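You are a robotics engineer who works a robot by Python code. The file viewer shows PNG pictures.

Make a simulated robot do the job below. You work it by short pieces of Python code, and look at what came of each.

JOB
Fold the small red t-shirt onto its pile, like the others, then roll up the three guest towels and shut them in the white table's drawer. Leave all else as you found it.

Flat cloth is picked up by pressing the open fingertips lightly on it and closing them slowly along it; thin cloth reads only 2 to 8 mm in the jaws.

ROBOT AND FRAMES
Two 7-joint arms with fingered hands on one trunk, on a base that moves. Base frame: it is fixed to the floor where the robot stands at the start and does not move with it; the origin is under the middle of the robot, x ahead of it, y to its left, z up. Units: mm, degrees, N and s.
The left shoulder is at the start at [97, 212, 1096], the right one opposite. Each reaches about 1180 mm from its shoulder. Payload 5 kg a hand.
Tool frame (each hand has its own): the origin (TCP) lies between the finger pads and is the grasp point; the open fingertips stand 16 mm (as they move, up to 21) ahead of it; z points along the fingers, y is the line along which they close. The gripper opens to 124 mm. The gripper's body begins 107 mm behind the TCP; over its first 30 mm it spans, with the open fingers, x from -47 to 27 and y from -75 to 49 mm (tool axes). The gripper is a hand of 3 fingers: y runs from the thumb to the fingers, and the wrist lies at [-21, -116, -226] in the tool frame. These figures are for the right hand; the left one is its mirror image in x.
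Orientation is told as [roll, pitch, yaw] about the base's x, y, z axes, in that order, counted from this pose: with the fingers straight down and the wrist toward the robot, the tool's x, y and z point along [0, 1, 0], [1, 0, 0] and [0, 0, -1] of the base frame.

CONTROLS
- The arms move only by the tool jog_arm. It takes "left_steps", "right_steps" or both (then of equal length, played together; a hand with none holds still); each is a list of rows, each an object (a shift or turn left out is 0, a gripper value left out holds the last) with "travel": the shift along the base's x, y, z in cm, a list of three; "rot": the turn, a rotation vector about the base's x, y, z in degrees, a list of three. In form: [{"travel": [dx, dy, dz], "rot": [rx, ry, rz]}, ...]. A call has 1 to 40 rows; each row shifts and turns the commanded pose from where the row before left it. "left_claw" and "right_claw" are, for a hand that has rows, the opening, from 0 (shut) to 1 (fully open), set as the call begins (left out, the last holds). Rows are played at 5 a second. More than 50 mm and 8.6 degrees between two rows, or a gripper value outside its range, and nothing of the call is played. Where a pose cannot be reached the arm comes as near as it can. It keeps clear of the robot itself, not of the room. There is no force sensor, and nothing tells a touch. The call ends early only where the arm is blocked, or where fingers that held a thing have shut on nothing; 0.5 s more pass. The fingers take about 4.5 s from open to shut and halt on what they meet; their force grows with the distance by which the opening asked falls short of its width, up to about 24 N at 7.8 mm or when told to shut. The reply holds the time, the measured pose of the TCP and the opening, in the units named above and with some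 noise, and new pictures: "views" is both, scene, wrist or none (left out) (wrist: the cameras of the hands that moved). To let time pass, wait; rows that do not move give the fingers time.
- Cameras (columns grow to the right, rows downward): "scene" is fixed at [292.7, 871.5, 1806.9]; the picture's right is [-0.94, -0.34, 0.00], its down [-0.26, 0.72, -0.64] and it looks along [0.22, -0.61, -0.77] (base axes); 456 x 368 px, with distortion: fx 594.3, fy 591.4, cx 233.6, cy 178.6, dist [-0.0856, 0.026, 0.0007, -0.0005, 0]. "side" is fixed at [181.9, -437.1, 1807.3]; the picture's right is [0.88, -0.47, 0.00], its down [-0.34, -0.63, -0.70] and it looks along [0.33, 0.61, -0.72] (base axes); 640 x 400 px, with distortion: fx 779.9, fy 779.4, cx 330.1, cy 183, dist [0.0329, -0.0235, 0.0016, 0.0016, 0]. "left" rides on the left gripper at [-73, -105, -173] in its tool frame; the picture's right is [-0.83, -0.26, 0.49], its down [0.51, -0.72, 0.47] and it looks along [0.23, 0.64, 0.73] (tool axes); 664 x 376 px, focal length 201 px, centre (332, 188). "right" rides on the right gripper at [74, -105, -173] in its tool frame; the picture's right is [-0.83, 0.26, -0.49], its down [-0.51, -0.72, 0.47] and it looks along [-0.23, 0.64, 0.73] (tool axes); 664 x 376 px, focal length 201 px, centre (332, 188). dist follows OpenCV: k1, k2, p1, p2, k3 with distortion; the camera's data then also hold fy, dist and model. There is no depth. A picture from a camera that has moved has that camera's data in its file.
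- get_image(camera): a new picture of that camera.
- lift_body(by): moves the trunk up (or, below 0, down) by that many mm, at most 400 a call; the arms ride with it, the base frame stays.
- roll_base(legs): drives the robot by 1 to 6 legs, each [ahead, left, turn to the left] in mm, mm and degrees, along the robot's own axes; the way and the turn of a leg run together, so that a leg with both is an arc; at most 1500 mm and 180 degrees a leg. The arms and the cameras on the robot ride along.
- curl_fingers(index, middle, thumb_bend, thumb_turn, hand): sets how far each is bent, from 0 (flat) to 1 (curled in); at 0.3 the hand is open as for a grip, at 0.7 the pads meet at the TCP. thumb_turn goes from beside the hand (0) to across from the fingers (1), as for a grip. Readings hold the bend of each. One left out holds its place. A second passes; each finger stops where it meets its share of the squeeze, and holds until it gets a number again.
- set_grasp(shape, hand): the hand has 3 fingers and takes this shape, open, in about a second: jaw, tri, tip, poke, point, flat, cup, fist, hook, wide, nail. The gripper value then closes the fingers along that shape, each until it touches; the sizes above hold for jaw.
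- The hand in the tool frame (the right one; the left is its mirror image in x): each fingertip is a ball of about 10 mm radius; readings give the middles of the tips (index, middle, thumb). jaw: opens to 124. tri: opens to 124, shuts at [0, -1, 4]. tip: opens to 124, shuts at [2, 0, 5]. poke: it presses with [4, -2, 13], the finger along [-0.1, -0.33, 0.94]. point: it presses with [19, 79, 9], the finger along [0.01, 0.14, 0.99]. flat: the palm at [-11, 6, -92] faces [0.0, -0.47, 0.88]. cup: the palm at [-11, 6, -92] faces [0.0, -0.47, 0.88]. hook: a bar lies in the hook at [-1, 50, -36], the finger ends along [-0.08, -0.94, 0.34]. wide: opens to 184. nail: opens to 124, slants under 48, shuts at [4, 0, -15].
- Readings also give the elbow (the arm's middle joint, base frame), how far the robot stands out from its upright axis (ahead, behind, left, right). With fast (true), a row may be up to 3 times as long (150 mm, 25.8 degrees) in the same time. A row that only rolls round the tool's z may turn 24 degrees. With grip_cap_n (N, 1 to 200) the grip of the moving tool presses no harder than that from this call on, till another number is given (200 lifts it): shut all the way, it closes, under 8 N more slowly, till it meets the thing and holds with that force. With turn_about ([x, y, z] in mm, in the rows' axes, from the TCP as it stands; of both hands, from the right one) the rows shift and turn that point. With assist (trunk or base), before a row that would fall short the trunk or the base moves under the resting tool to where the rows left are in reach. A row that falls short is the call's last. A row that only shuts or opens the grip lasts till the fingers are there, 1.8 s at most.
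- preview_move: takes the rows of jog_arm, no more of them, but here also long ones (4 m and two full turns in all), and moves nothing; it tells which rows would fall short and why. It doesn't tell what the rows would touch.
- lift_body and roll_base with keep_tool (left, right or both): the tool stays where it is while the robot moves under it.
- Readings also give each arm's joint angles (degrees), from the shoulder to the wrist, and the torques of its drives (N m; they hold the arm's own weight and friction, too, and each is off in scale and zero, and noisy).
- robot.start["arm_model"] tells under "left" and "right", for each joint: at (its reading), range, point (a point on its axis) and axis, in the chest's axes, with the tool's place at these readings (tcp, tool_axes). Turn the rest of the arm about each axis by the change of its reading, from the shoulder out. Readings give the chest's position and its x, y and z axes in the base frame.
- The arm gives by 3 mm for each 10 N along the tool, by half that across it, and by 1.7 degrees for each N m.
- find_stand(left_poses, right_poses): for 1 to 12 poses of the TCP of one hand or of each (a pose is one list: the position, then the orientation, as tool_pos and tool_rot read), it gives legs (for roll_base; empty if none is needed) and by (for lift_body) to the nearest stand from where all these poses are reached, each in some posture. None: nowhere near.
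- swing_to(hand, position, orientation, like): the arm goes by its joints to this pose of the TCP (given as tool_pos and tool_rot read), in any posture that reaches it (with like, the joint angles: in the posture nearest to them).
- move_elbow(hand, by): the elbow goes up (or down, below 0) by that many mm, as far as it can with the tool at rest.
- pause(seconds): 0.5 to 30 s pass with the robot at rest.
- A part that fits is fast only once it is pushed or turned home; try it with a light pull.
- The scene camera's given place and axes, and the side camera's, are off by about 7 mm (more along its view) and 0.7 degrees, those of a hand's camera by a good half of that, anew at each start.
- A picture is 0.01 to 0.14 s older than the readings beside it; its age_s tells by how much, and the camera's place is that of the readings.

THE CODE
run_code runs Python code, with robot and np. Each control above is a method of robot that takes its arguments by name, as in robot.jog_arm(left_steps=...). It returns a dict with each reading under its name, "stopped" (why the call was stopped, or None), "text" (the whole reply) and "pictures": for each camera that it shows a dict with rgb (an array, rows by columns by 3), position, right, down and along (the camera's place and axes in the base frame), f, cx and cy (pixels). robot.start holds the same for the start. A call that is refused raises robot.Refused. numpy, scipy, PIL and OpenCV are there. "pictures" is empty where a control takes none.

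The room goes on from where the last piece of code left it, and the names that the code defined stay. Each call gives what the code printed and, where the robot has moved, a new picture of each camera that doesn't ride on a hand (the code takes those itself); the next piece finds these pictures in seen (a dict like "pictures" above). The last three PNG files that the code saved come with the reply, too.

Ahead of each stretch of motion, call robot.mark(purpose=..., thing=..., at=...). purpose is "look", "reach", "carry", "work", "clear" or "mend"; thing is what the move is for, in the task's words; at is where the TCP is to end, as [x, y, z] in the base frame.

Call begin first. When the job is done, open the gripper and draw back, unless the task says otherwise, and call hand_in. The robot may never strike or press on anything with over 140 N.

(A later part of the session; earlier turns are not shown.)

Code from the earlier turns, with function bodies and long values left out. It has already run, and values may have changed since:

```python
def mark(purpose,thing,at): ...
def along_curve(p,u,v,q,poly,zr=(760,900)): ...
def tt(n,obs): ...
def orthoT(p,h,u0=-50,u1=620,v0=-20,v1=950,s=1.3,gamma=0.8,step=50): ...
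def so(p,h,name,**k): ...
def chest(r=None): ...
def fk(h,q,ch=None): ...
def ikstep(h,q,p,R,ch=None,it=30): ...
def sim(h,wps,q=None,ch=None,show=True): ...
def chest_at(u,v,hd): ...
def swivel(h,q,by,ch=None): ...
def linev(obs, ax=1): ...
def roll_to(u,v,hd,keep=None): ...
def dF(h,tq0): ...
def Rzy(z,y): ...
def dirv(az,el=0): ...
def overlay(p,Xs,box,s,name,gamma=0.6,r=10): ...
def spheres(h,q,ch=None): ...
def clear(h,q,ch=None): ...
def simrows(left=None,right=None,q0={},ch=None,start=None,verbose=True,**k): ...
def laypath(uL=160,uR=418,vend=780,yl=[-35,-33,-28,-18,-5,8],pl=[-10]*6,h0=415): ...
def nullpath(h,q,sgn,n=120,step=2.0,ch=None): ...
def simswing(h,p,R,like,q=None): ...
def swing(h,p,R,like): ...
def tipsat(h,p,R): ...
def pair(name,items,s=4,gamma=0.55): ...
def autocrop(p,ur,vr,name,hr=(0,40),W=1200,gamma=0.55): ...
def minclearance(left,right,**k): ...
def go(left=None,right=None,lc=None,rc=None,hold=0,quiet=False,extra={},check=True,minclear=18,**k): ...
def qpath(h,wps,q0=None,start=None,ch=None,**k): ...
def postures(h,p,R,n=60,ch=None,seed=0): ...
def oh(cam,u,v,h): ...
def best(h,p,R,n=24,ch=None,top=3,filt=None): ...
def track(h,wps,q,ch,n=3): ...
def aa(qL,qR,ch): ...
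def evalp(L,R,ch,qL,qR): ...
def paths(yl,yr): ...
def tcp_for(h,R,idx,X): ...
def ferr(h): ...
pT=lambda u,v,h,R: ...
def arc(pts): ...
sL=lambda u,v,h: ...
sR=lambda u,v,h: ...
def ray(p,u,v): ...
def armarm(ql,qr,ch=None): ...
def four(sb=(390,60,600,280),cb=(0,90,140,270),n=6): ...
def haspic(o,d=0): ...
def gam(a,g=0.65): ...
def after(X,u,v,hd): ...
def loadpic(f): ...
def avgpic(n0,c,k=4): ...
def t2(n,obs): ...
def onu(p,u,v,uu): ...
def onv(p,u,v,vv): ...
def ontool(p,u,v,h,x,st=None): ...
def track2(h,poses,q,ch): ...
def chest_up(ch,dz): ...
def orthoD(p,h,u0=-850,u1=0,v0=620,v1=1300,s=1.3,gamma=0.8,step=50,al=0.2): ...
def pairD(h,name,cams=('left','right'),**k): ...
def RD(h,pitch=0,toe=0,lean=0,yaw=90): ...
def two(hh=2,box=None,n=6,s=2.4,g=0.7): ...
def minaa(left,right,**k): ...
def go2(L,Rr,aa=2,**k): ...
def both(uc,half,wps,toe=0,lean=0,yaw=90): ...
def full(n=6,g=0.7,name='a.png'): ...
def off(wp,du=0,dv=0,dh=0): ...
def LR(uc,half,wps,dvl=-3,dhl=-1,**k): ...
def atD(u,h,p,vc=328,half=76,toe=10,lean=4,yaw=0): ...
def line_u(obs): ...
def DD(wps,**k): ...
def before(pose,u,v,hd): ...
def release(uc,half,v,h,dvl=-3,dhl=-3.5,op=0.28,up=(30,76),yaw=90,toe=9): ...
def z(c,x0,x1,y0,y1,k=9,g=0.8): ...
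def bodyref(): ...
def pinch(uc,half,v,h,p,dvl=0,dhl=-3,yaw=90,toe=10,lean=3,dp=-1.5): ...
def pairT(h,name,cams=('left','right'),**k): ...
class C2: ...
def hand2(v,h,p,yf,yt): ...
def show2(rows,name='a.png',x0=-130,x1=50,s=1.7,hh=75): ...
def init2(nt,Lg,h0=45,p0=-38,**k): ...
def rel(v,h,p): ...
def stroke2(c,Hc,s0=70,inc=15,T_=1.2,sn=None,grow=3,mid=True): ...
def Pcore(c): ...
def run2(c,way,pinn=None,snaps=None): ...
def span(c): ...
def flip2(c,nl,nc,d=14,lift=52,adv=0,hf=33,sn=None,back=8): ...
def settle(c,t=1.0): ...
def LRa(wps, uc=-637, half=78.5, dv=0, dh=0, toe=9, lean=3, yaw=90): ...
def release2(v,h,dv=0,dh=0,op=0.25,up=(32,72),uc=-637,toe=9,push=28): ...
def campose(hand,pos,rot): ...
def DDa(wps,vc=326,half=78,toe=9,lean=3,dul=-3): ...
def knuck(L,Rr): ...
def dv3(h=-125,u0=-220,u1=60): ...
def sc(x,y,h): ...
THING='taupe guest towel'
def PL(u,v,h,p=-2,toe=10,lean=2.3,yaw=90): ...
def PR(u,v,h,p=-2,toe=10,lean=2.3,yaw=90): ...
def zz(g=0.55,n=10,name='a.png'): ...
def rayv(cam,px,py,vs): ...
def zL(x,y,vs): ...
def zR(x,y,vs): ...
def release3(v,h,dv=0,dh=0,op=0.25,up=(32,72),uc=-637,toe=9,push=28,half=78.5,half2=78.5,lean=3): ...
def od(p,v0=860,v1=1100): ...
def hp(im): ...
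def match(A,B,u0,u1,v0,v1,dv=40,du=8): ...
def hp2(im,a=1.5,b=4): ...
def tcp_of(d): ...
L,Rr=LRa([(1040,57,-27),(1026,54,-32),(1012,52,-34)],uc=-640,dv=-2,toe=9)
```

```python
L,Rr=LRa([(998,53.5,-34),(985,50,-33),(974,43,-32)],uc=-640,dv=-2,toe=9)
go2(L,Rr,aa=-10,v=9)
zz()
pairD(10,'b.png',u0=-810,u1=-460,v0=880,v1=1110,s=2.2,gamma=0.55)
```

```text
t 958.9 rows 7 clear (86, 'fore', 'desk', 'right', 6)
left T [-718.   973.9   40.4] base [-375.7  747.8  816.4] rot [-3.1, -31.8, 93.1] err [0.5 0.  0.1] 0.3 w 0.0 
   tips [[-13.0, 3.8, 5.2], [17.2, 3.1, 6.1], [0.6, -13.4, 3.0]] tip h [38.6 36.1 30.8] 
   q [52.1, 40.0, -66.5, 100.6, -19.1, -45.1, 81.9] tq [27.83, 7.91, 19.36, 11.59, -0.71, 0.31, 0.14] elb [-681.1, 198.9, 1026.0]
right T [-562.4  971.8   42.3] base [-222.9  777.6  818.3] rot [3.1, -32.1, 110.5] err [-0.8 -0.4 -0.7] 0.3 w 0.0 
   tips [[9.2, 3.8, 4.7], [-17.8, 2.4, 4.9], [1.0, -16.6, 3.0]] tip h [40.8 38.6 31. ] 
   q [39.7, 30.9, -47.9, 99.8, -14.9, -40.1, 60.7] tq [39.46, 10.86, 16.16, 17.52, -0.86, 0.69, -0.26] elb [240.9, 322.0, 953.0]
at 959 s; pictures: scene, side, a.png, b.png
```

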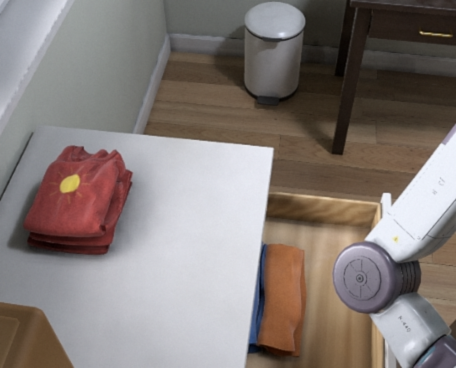

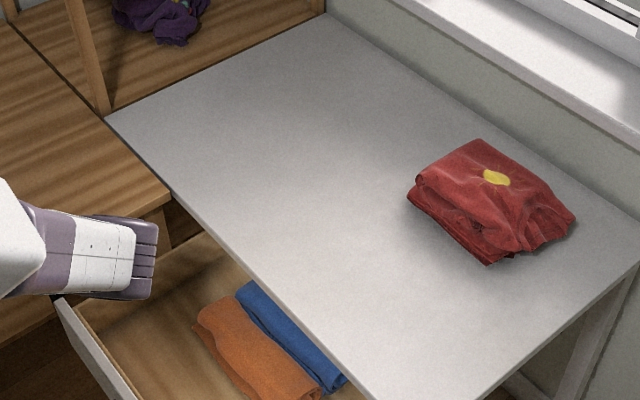

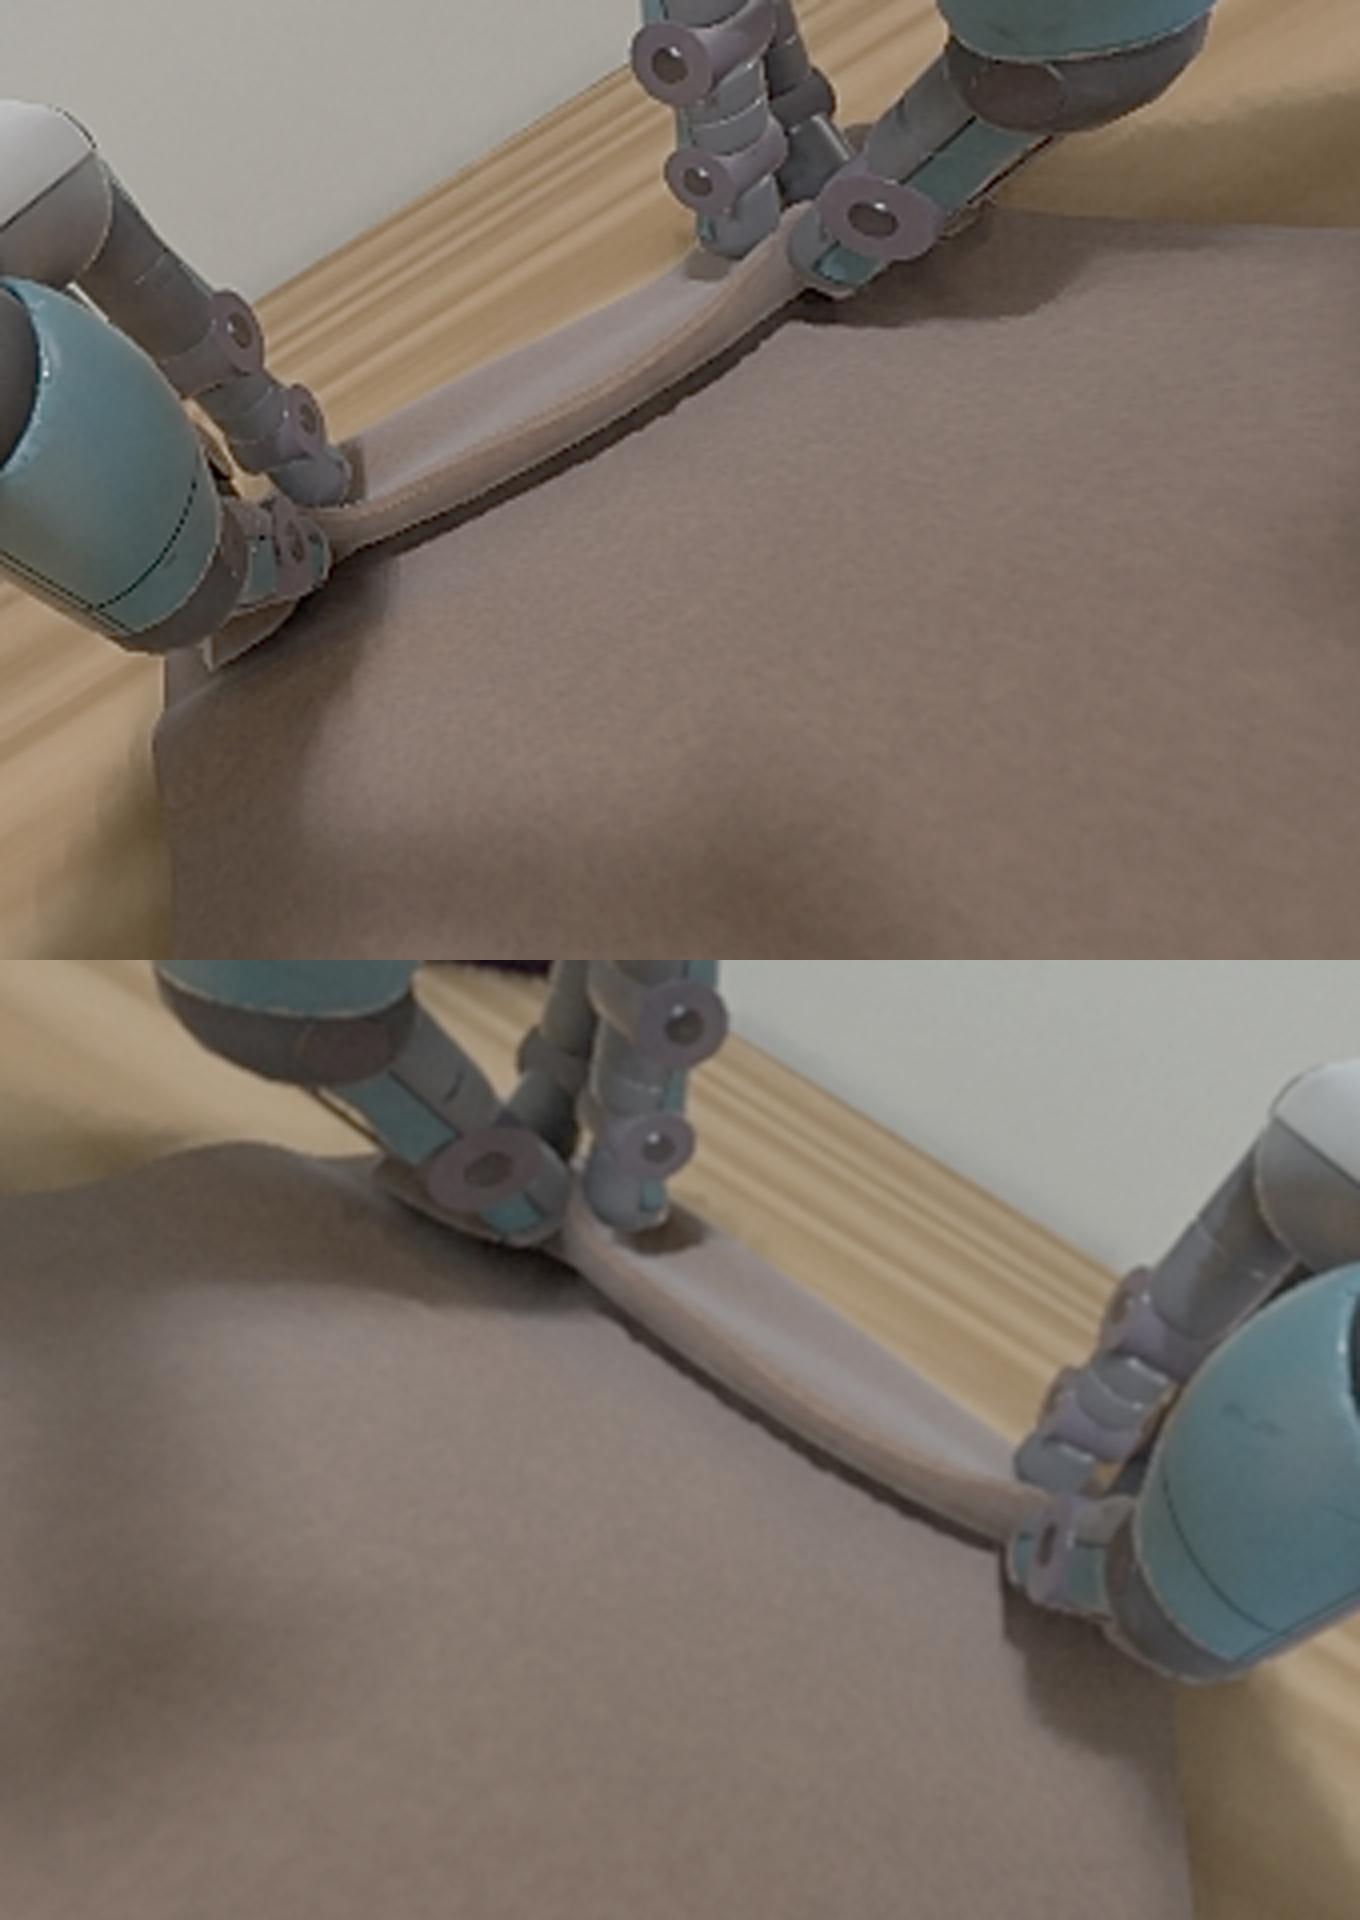

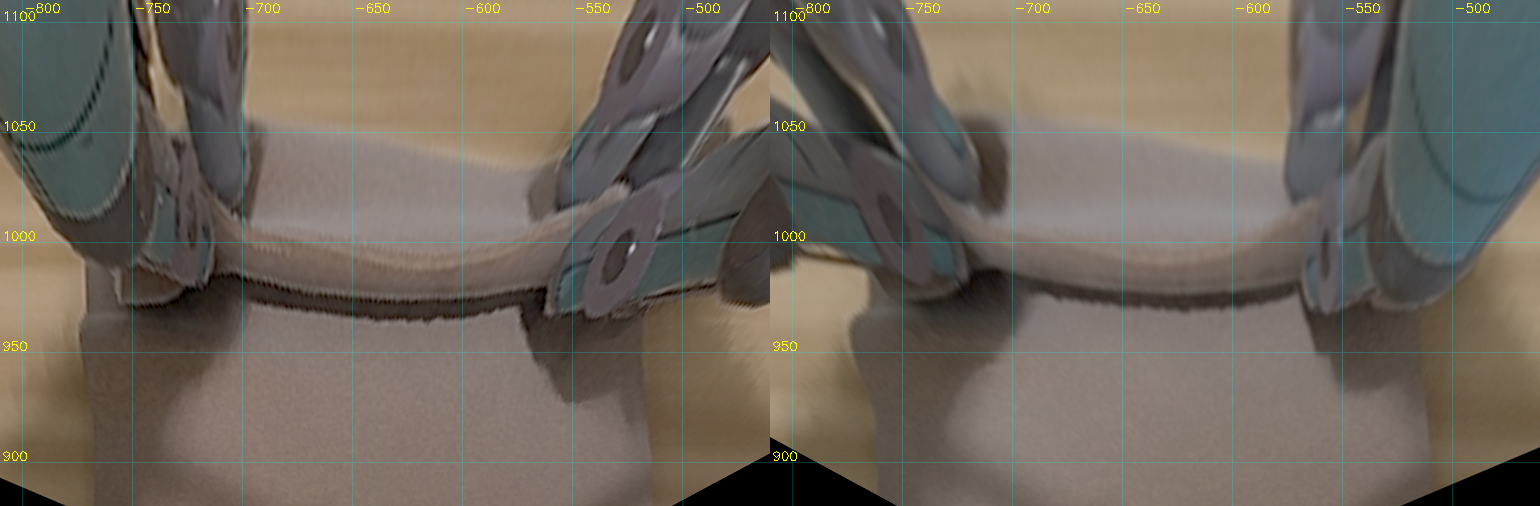

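```python
release3(974,41,dv=-2,op=0.27,push=29,uc=-640,toe=9,up=(25,72))
zz()
pairD(18,'b.png',u0=-810,u1=-460,v0=820,v1=1080,s=2.2,gamma=0.55)
```

```text
t 962.2 rows 6 clear (97, 'hand', 'desk', 'left', 0)
left T [-717.4  969.9   69.5] base [-374.2  744.   845.5] rot [-3.2, 7.2, 92.2] err [1.1 0.2 0.2] 0.3 w 33.8 
   tips [[-8.4, 25.9, 4.7], [15.8, 27.0, 5.2], [0.1, -26.4, 4.3]] tip h [62.1 60.1 68.5] 
   q [74.3, 36.9, -74.3, 92.9, 43.5, -64.2, 51.5] tq [34.0, 3.82, 23.38, 7.28, -0.28, 0.86, 0.11] elb [-678.9, 310.1, 1124.1]
right T [-562.7  968.1   70.4] base [-222.5  773.9  846.4] rot [3.2, 7.2, 111.4] err [-1.1 -0.8 -1.6] 0.3 w 34.7 
   tips [[8.1, 26.2, 5.3], [-15.9, 25.3, 5.3], [-0.5, -27.4, 2.3]] tip h [62.3 61.1 71.5] 
   q [62.0, 29.2, -55.4, 91.7, 36.0, -72.6, 39.5] tq [53.84, 9.09, 19.58, 14.12, -0.52, 0.95, -0.16] elb [201.0, 449.9, 1043.1]
at 962 s; pictures: scene, side, a.png, b.png
```

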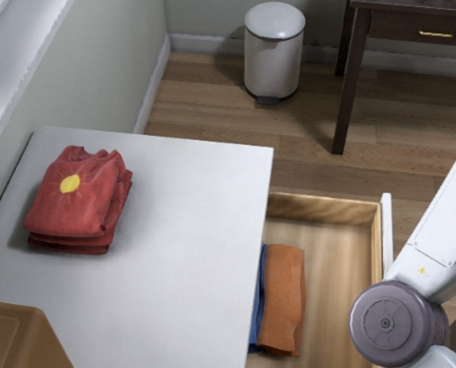

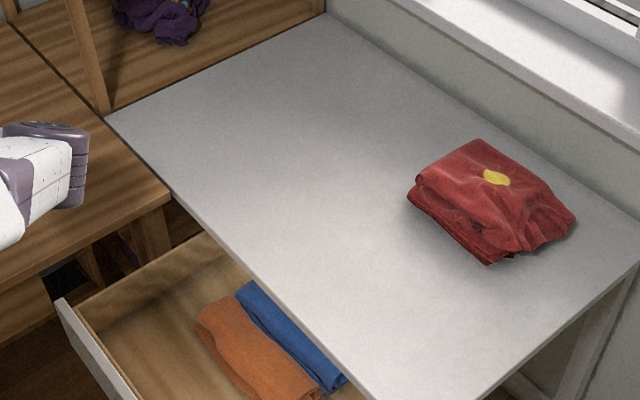

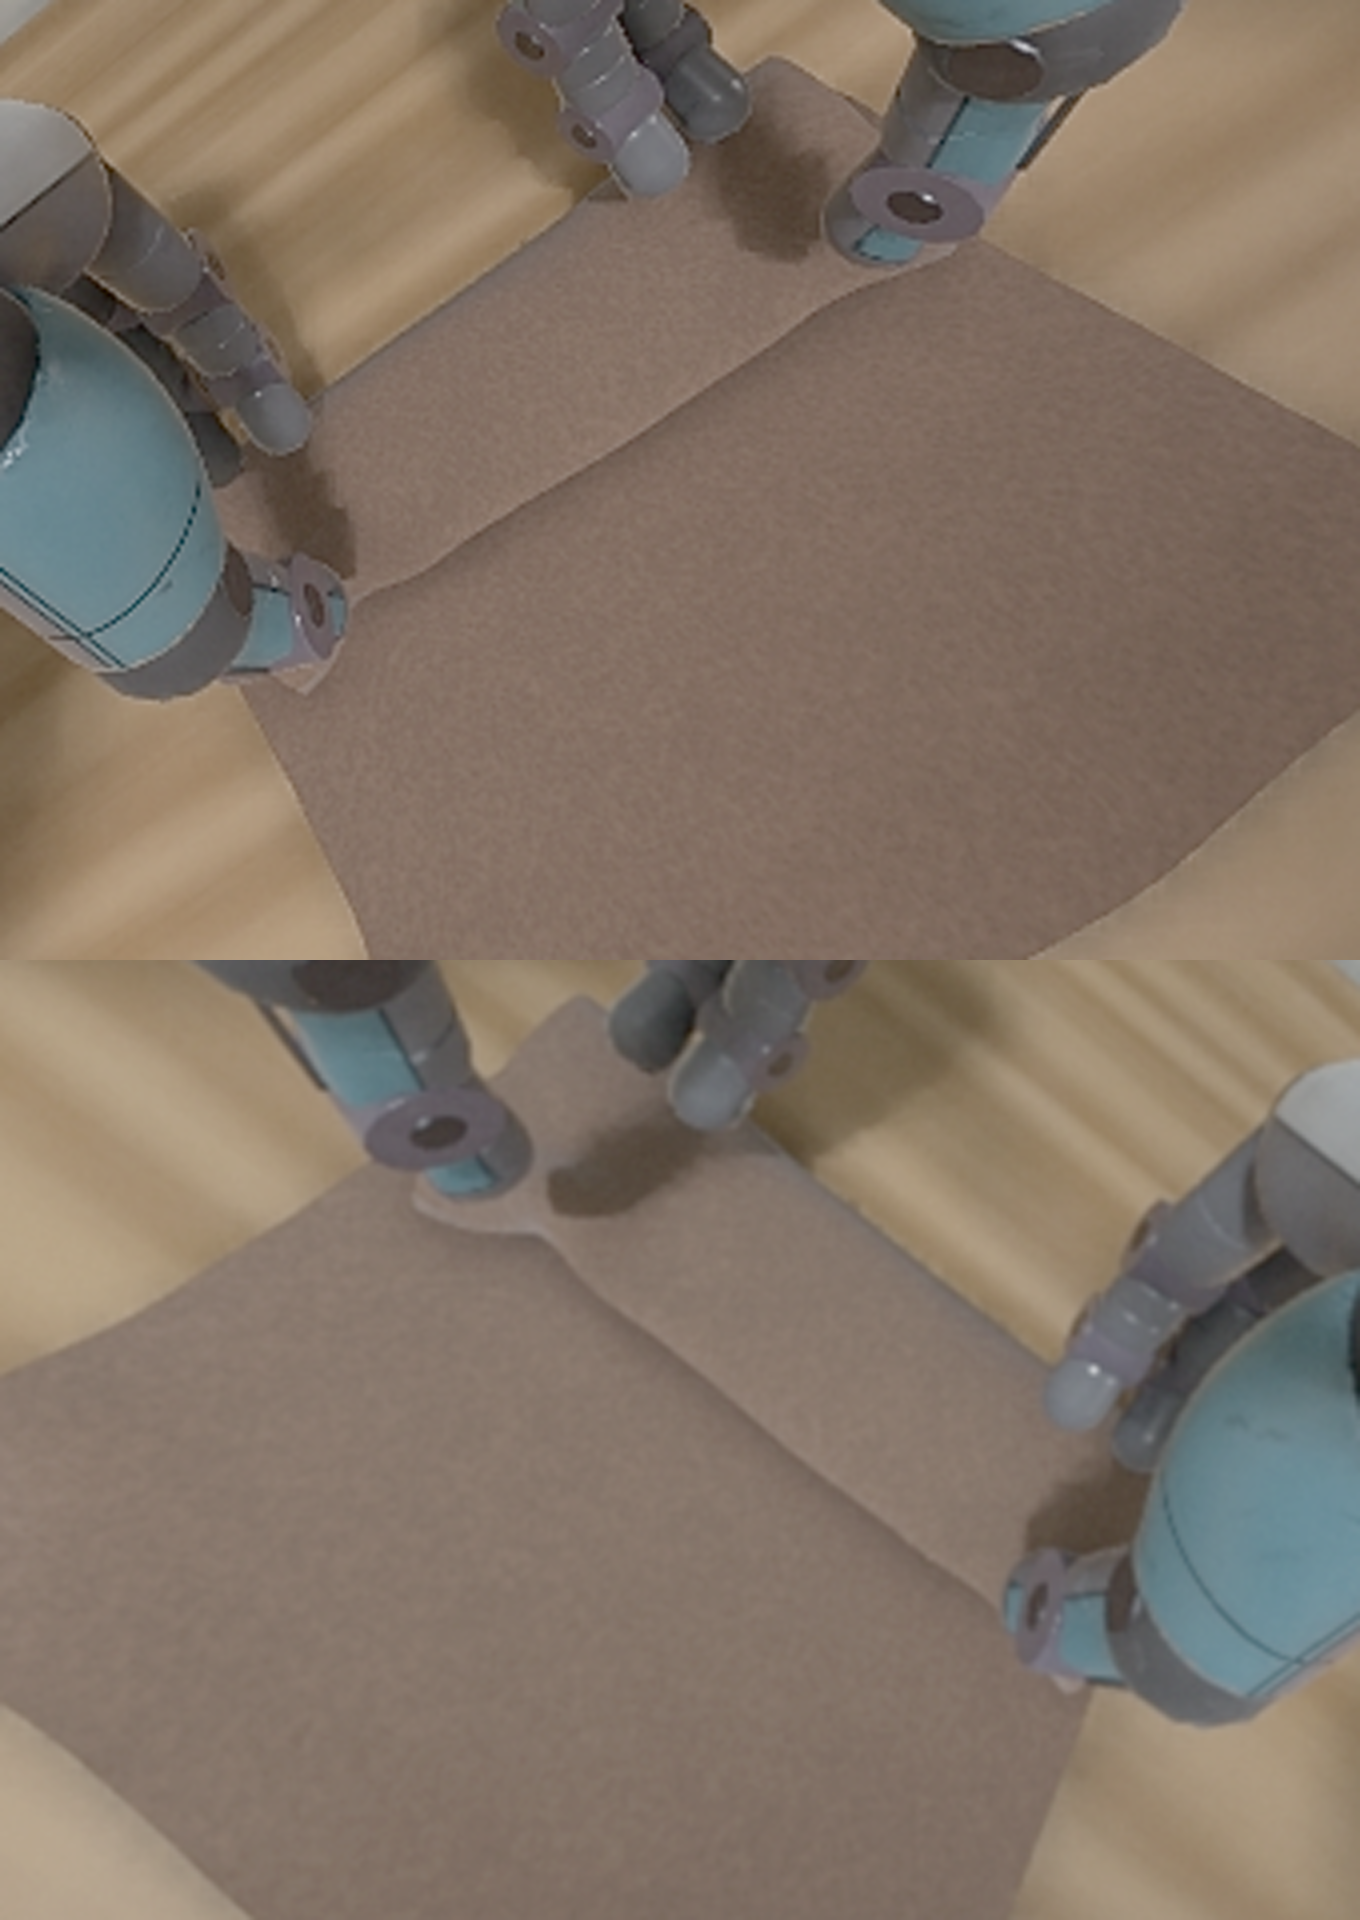

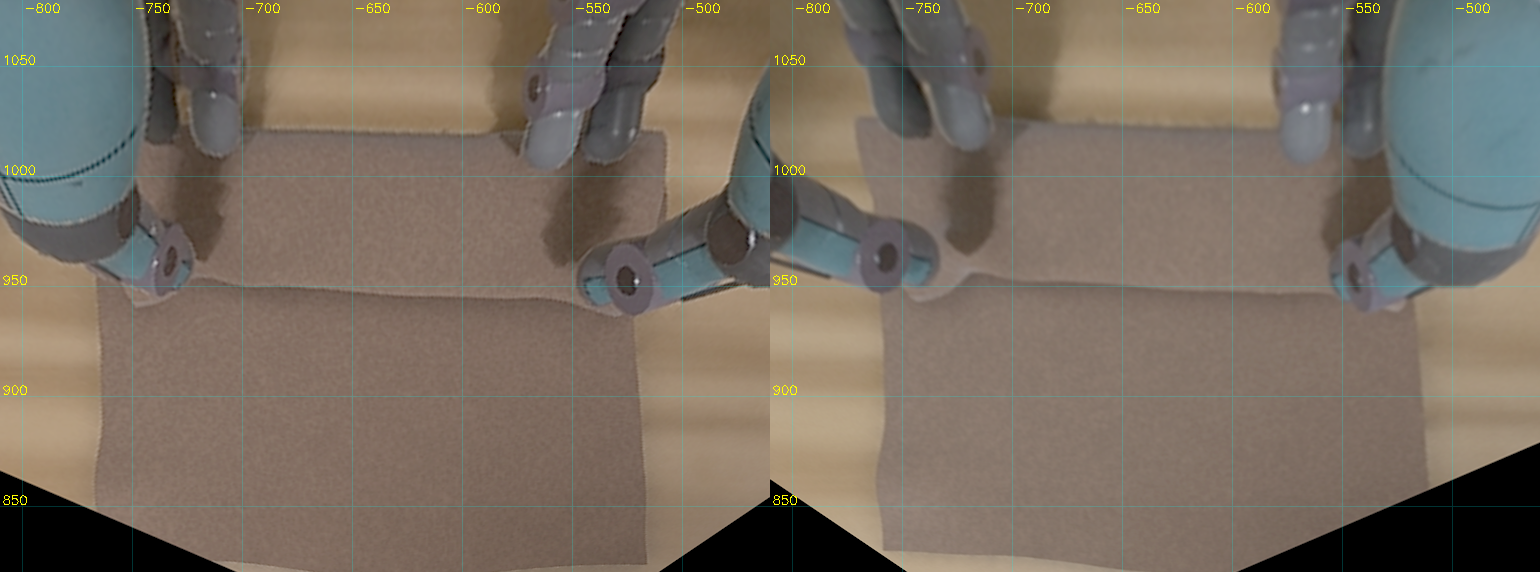

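```python
L,Rr=LRa([(994,58,8),(1007,40,9),(1008,24.3,9)],uc=-640,half=80,dv=0,toe=10)
mark('reach',THING,Rr[-1][0])
go2(L,Rr,aa=-10,v=12,lc=0.29,rc=0.29)
zz(name='c.png',n=6)
pinch(-640,80,1008,24.3,9,dvl=0,dhl=-2.7,dp=-3)
L,Rr=LRa([(999,38,2),(991,56,-9),(980,65,-20)],uc=-640,half=80,dv=-2,toe=9)
mark('work',THING,Rr[-1][0])
go2(L,Rr,aa=-10,v=10)
zz()
pairD(10,'b.png',u0=-810,u1=-460,v0=850,v1=1080,s=2.2,gamma=0.55)
```

```text
t 964.4 rows 8 clear (69, 'hand', 'desk', 'left', 7)
left T [-719.5 1007.9   22. ] base [-384.1  780.7  798. ] rot [-3.3, 9.1, 91.7] err [ 0.5 -0.   0.4] 0.3 w 35.6 
   tips [[-7.8, 27.7, 5.5], [15.4, 27.6, 4.9], [0.1, -26.4, 4.3]] tip h [12.6 11.9 21.9] 
   q [73.4, 32.1, -74.2, 81.0, 46.1, -59.7, 44.7] tq [35.38, 2.41, 20.67, 6.79, -0.09, 0.62, 0.06] elb [-646.9, 329.8, 1109.1]
right T [-561.1 1007.8   25.1] base [-229.   813.1  801.1] rot [2.9, 9.1, 112.0] err [-1.  -0.5  0.8] 0.2 w 36.0 
   tips [[8.1, 28.5, 5.1], [-16.3, 28.5, 5.1], [-0.2, -29.2, 3.7]] tip h [16.  14.7 26.1] 
   q [63.2, 24.7, -55.9, 79.6, 37.2, -67.8, 33.6] tq [53.67, 6.16, 15.66, 12.03, -0.22, 0.5, -0.35] elb [164.2, 460.1, 1039.9]
t 966.5 rows 8 clear (69, 'hand', 'desk', 'left', 0)
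left T [-718.4  999.9   23.8] base [-381.4  773.1  799.8] rot [-3.0, 6.2, 91.7] err [1.6 0.2 2.5] 0.2 w 1.6 
   tips [[-9.8, -0.1, 4.5], [15.3, 1.6, 4.9], [-0.5, -22.6, 4.6]] tip h [19.9 18.  21.7] 
   q [72.6, 33.6, -75.0, 84.4, 42.2, -58.3, 48.2] tq [32.78, 4.06, 18.68, 5.98, -0.11, 0.12, -0.05] elb [-657.0, 320.2, 1107.0]
right T [-562.5 1000.2   27. ] base [-228.9  805.4  803. ] rot [3.1, 6.0, 111.7] err [-2.5 -0.3  3. ] 0.2 w 1.9 
   tips [[12.7, 0.9, 3.9], [-14.8, 3.0, 4.0], [-0.1, -18.3, 2.3]] tip h [23.7 21.9 26.6] 
   q [61.9, 26.3, -56.4, 83.1, 34.7, -65.9, 36.5] tq [47.49, 11.03, 15.56, 11.44, -0.64, 0.04, -0.49] elb [177.8, 452.0, 1036.0]
t 968.8 rows 7 clear (75, 'hand', 'desk', 'left', 0)
left T [-719.1  980.9   63.7] base [-378.2  754.4  839.7] rot [-3.2, -20.2, 92.9] err [0.7 1.1 1.4] 0.3 w 0.0 
   tips [[-8.6, 2.9, 5.6], [15.7, 0.7, 3.8], [0.3, -17.7, 4.1]] tip h [59.9 59.6 53.7] 
   q [61.3, 40.9, -70.2, 101.5, 4.5, -50.5, 70.3] tq [29.09, 6.98, 21.97, 8.65, -0.8, 0.27, 0.03] elb [-694.1, 239.1, 1069.2]
right T [-561.7  978.4   64.9] base [-223.6  784.2  840.9] rot [2.9, -20.1, 110.7] err [-1.7  0.  -0.1] 0.2 w 0.0 
   tips [[8.2, 3.3, 4.6], [-17.8, 2.5, 5.6], [-1.6, -15.7, 2.8]] tip h [62.1 59.7 56.8] 
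   q [49.0, 32.6, -52.1, 100.6, 5.6, -51.8, 51.8] tq [44.88, 12.25, 18.43, 14.82, -1.02, 0.52, -0.26] elb [241.9, 377.1, 992.1]
at 969 s; pictures: scene, side, c.png, a.png, b.png
```

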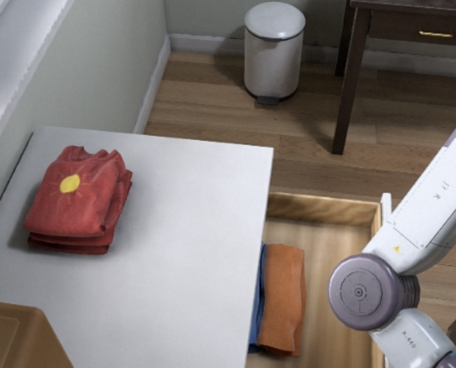

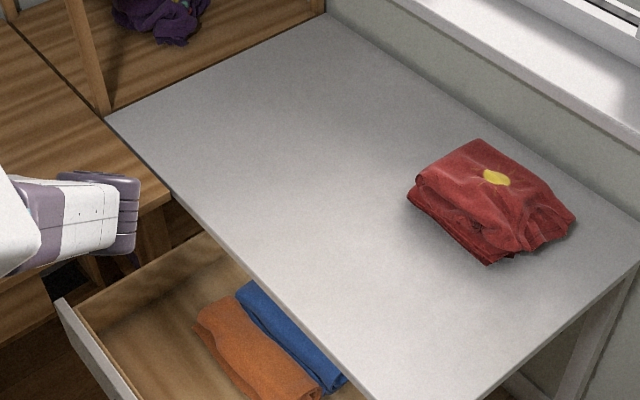

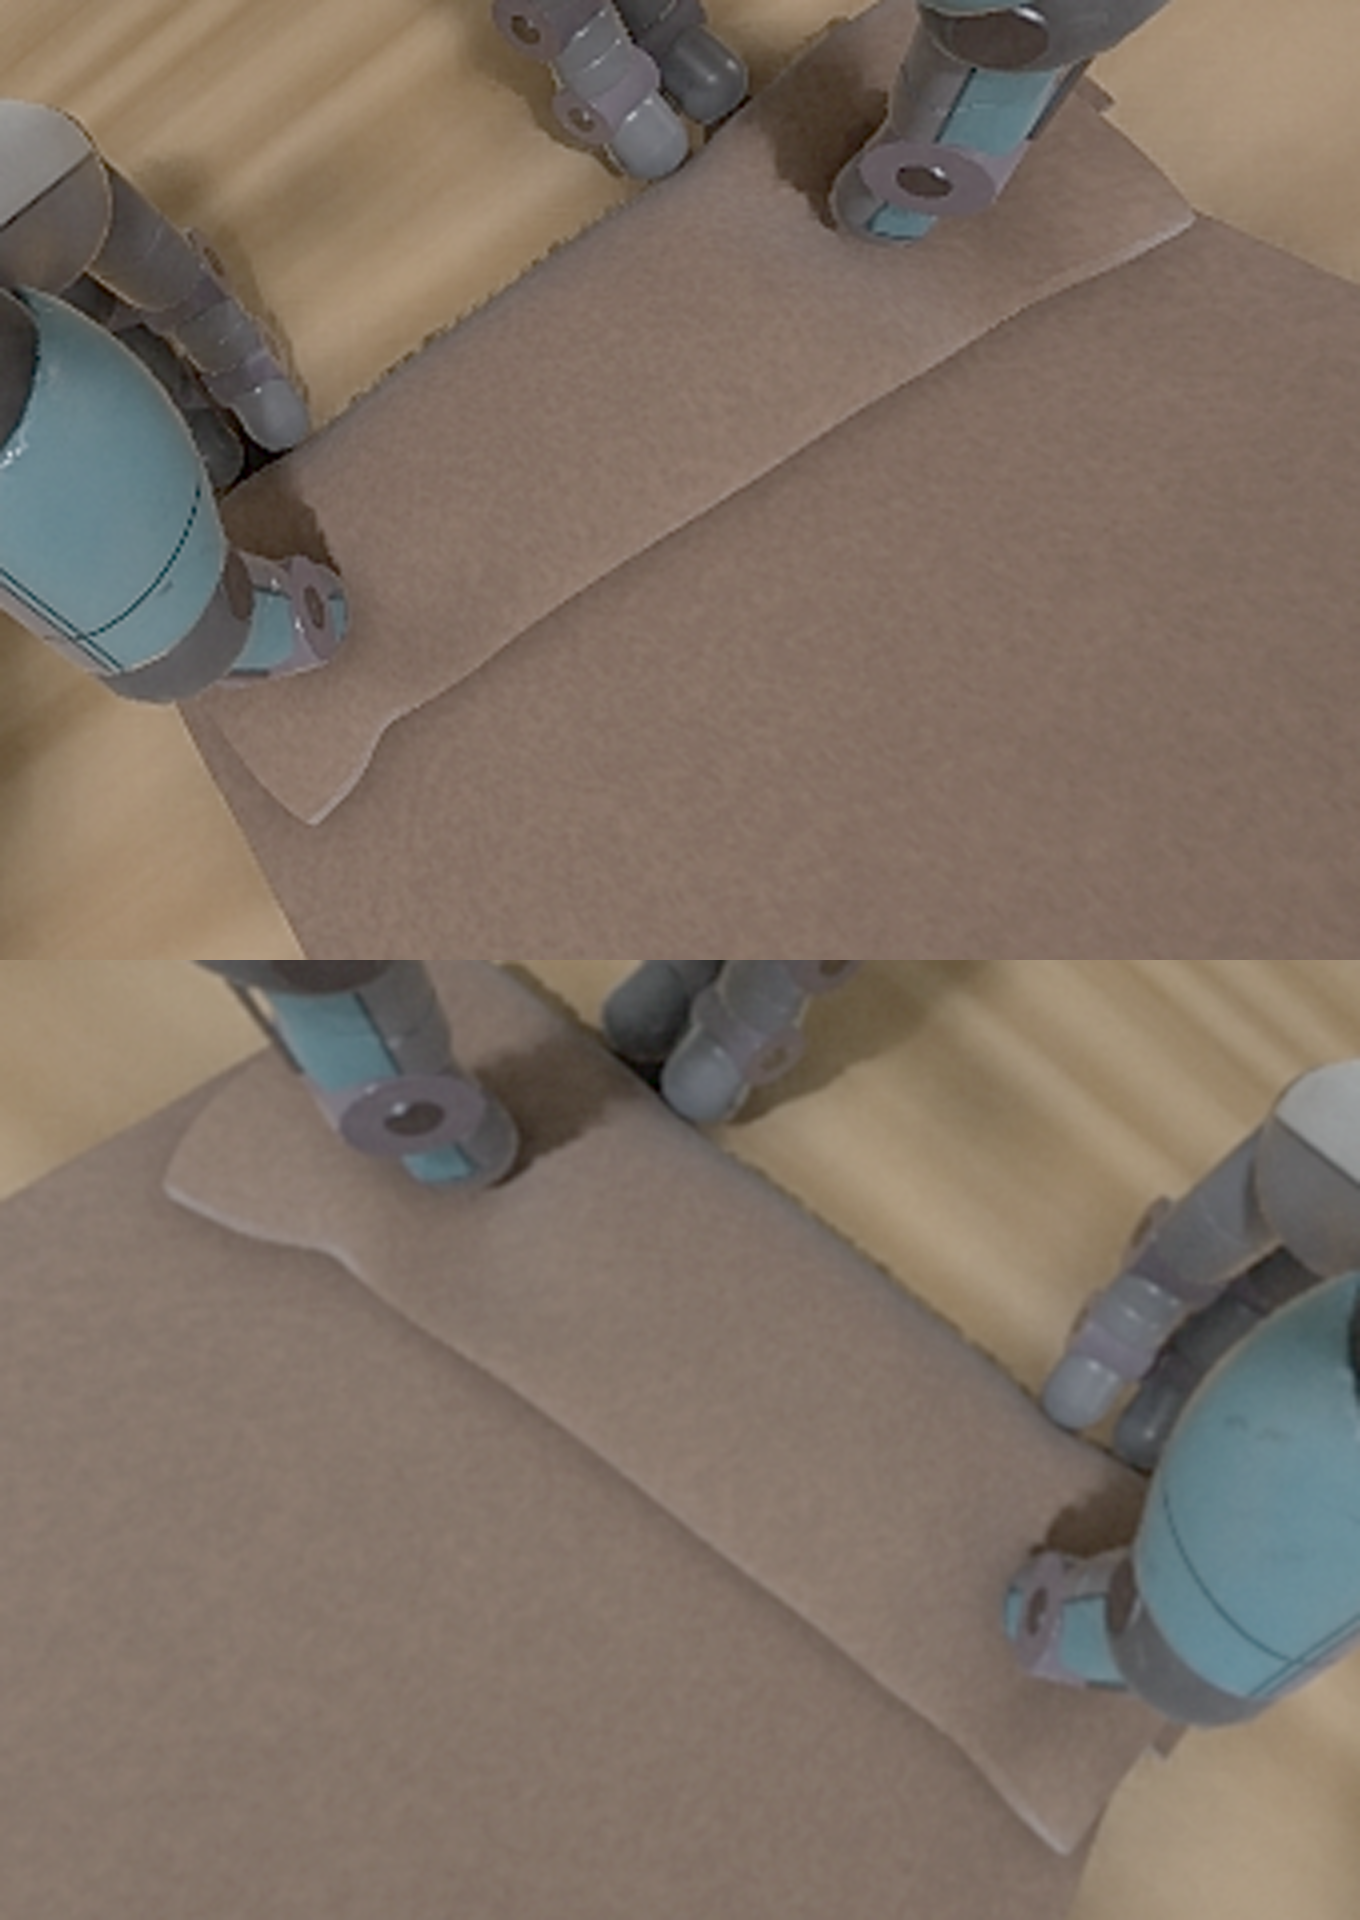

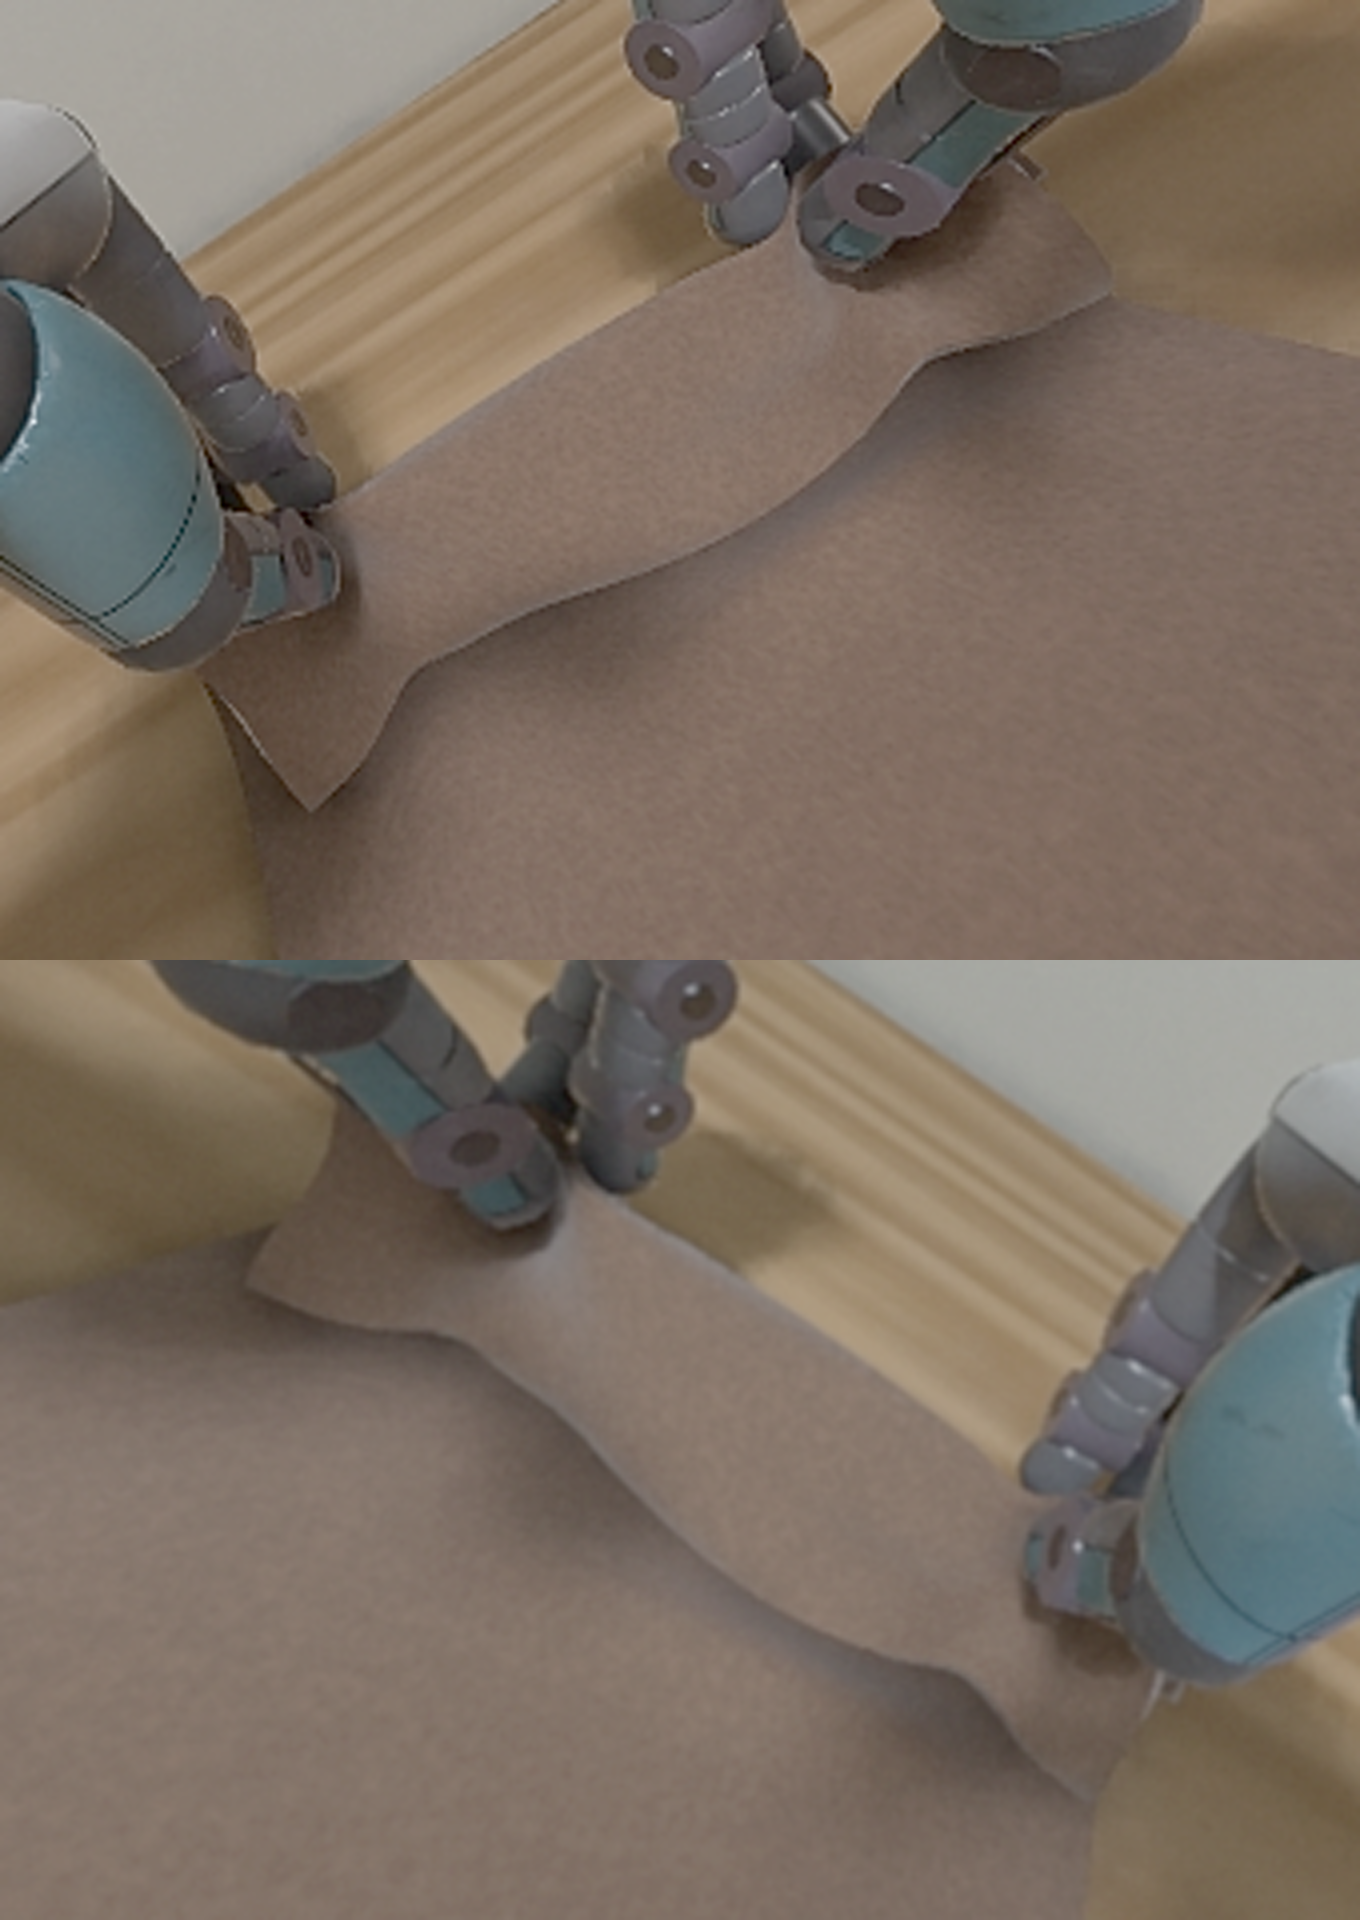

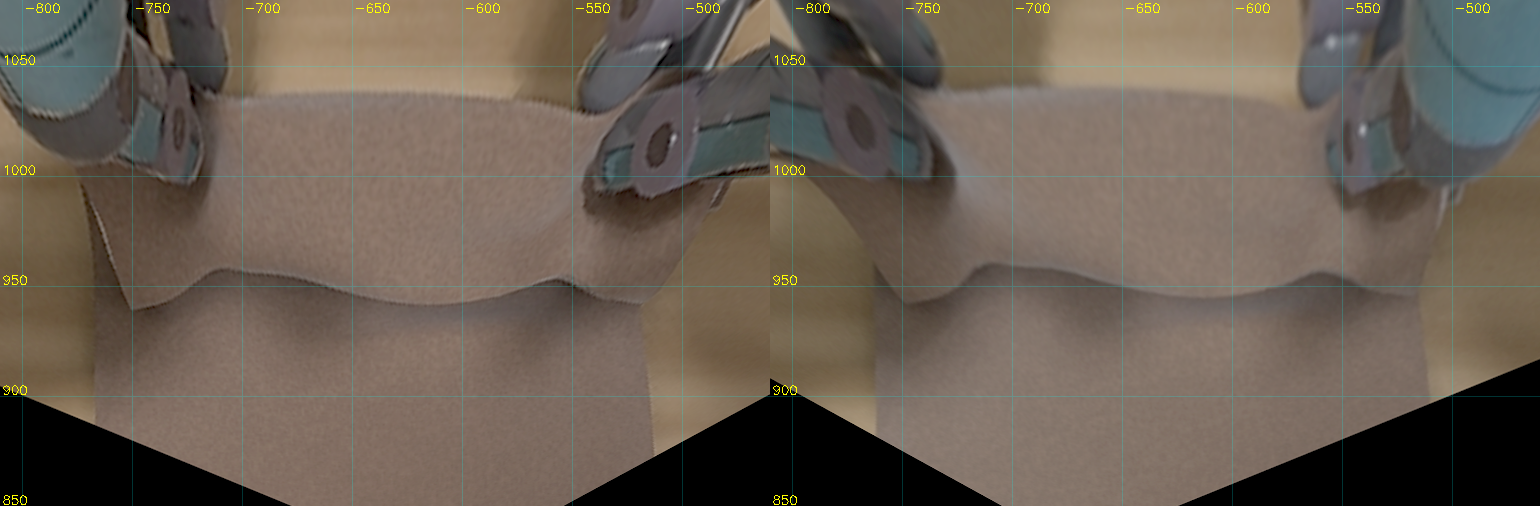

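```python
L,Rr=LRa([(966,66,-27),(950,64,-32),(932,62,-34)],uc=-640,half=80,dv=-2,toe=9)
go2(L,Rr,aa=-10,v=9)
zz()
pairD(10,'b.png',u0=-810,u1=-460,v0=850,v1=1080,s=2.2,gamma=0.55)
```

```text
t 970.5 rows 7 clear (97, 'fore', 'desk', 'right', 6)
left T [-719.3  932.3   59.7] base [-368.4  706.8  835.7] rot [-2.8, -34.0, 92.7] err [0.6 0.5 0.4] 0.2 w 0.0 
   tips [[-8.6, 2.9, 5.6], [15.7, 0.7, 3.8], [-1.2, -18.0, 3.2]] tip h [57.  56.3 47. ] 
   q [48.8, 42.8, -65.7, 107.9, -23.1, -48.5, 83.0] tq [24.82, 8.9, 20.23, 11.29, -1.05, -0.35, 0.05] elb [-695.0, 170.0, 1025.0]
right T [-561.   929.4   61.4] base [-212.9  736.4  837.4] rot [3.0, -33.9, 110.7] err [-0.9 -0.8 -0.6] 0.2 w 0.0 
   tips [[8.2, 3.3, 4.6], [-17.8, 2.5, 5.6], [-1.6, -15.7, 2.8]] tip h [59.8 57.4 50.3] 
   q [35.7, 33.4, -46.9, 107.3, -18.2, -42.6, 62.2] tq [35.92, 14.15, 16.48, 16.7, -1.16, 0.35, -0.28] elb [265.1, 296.0, 950.0]
at 971 s; pictures: scene, side, a.png, b.png
```

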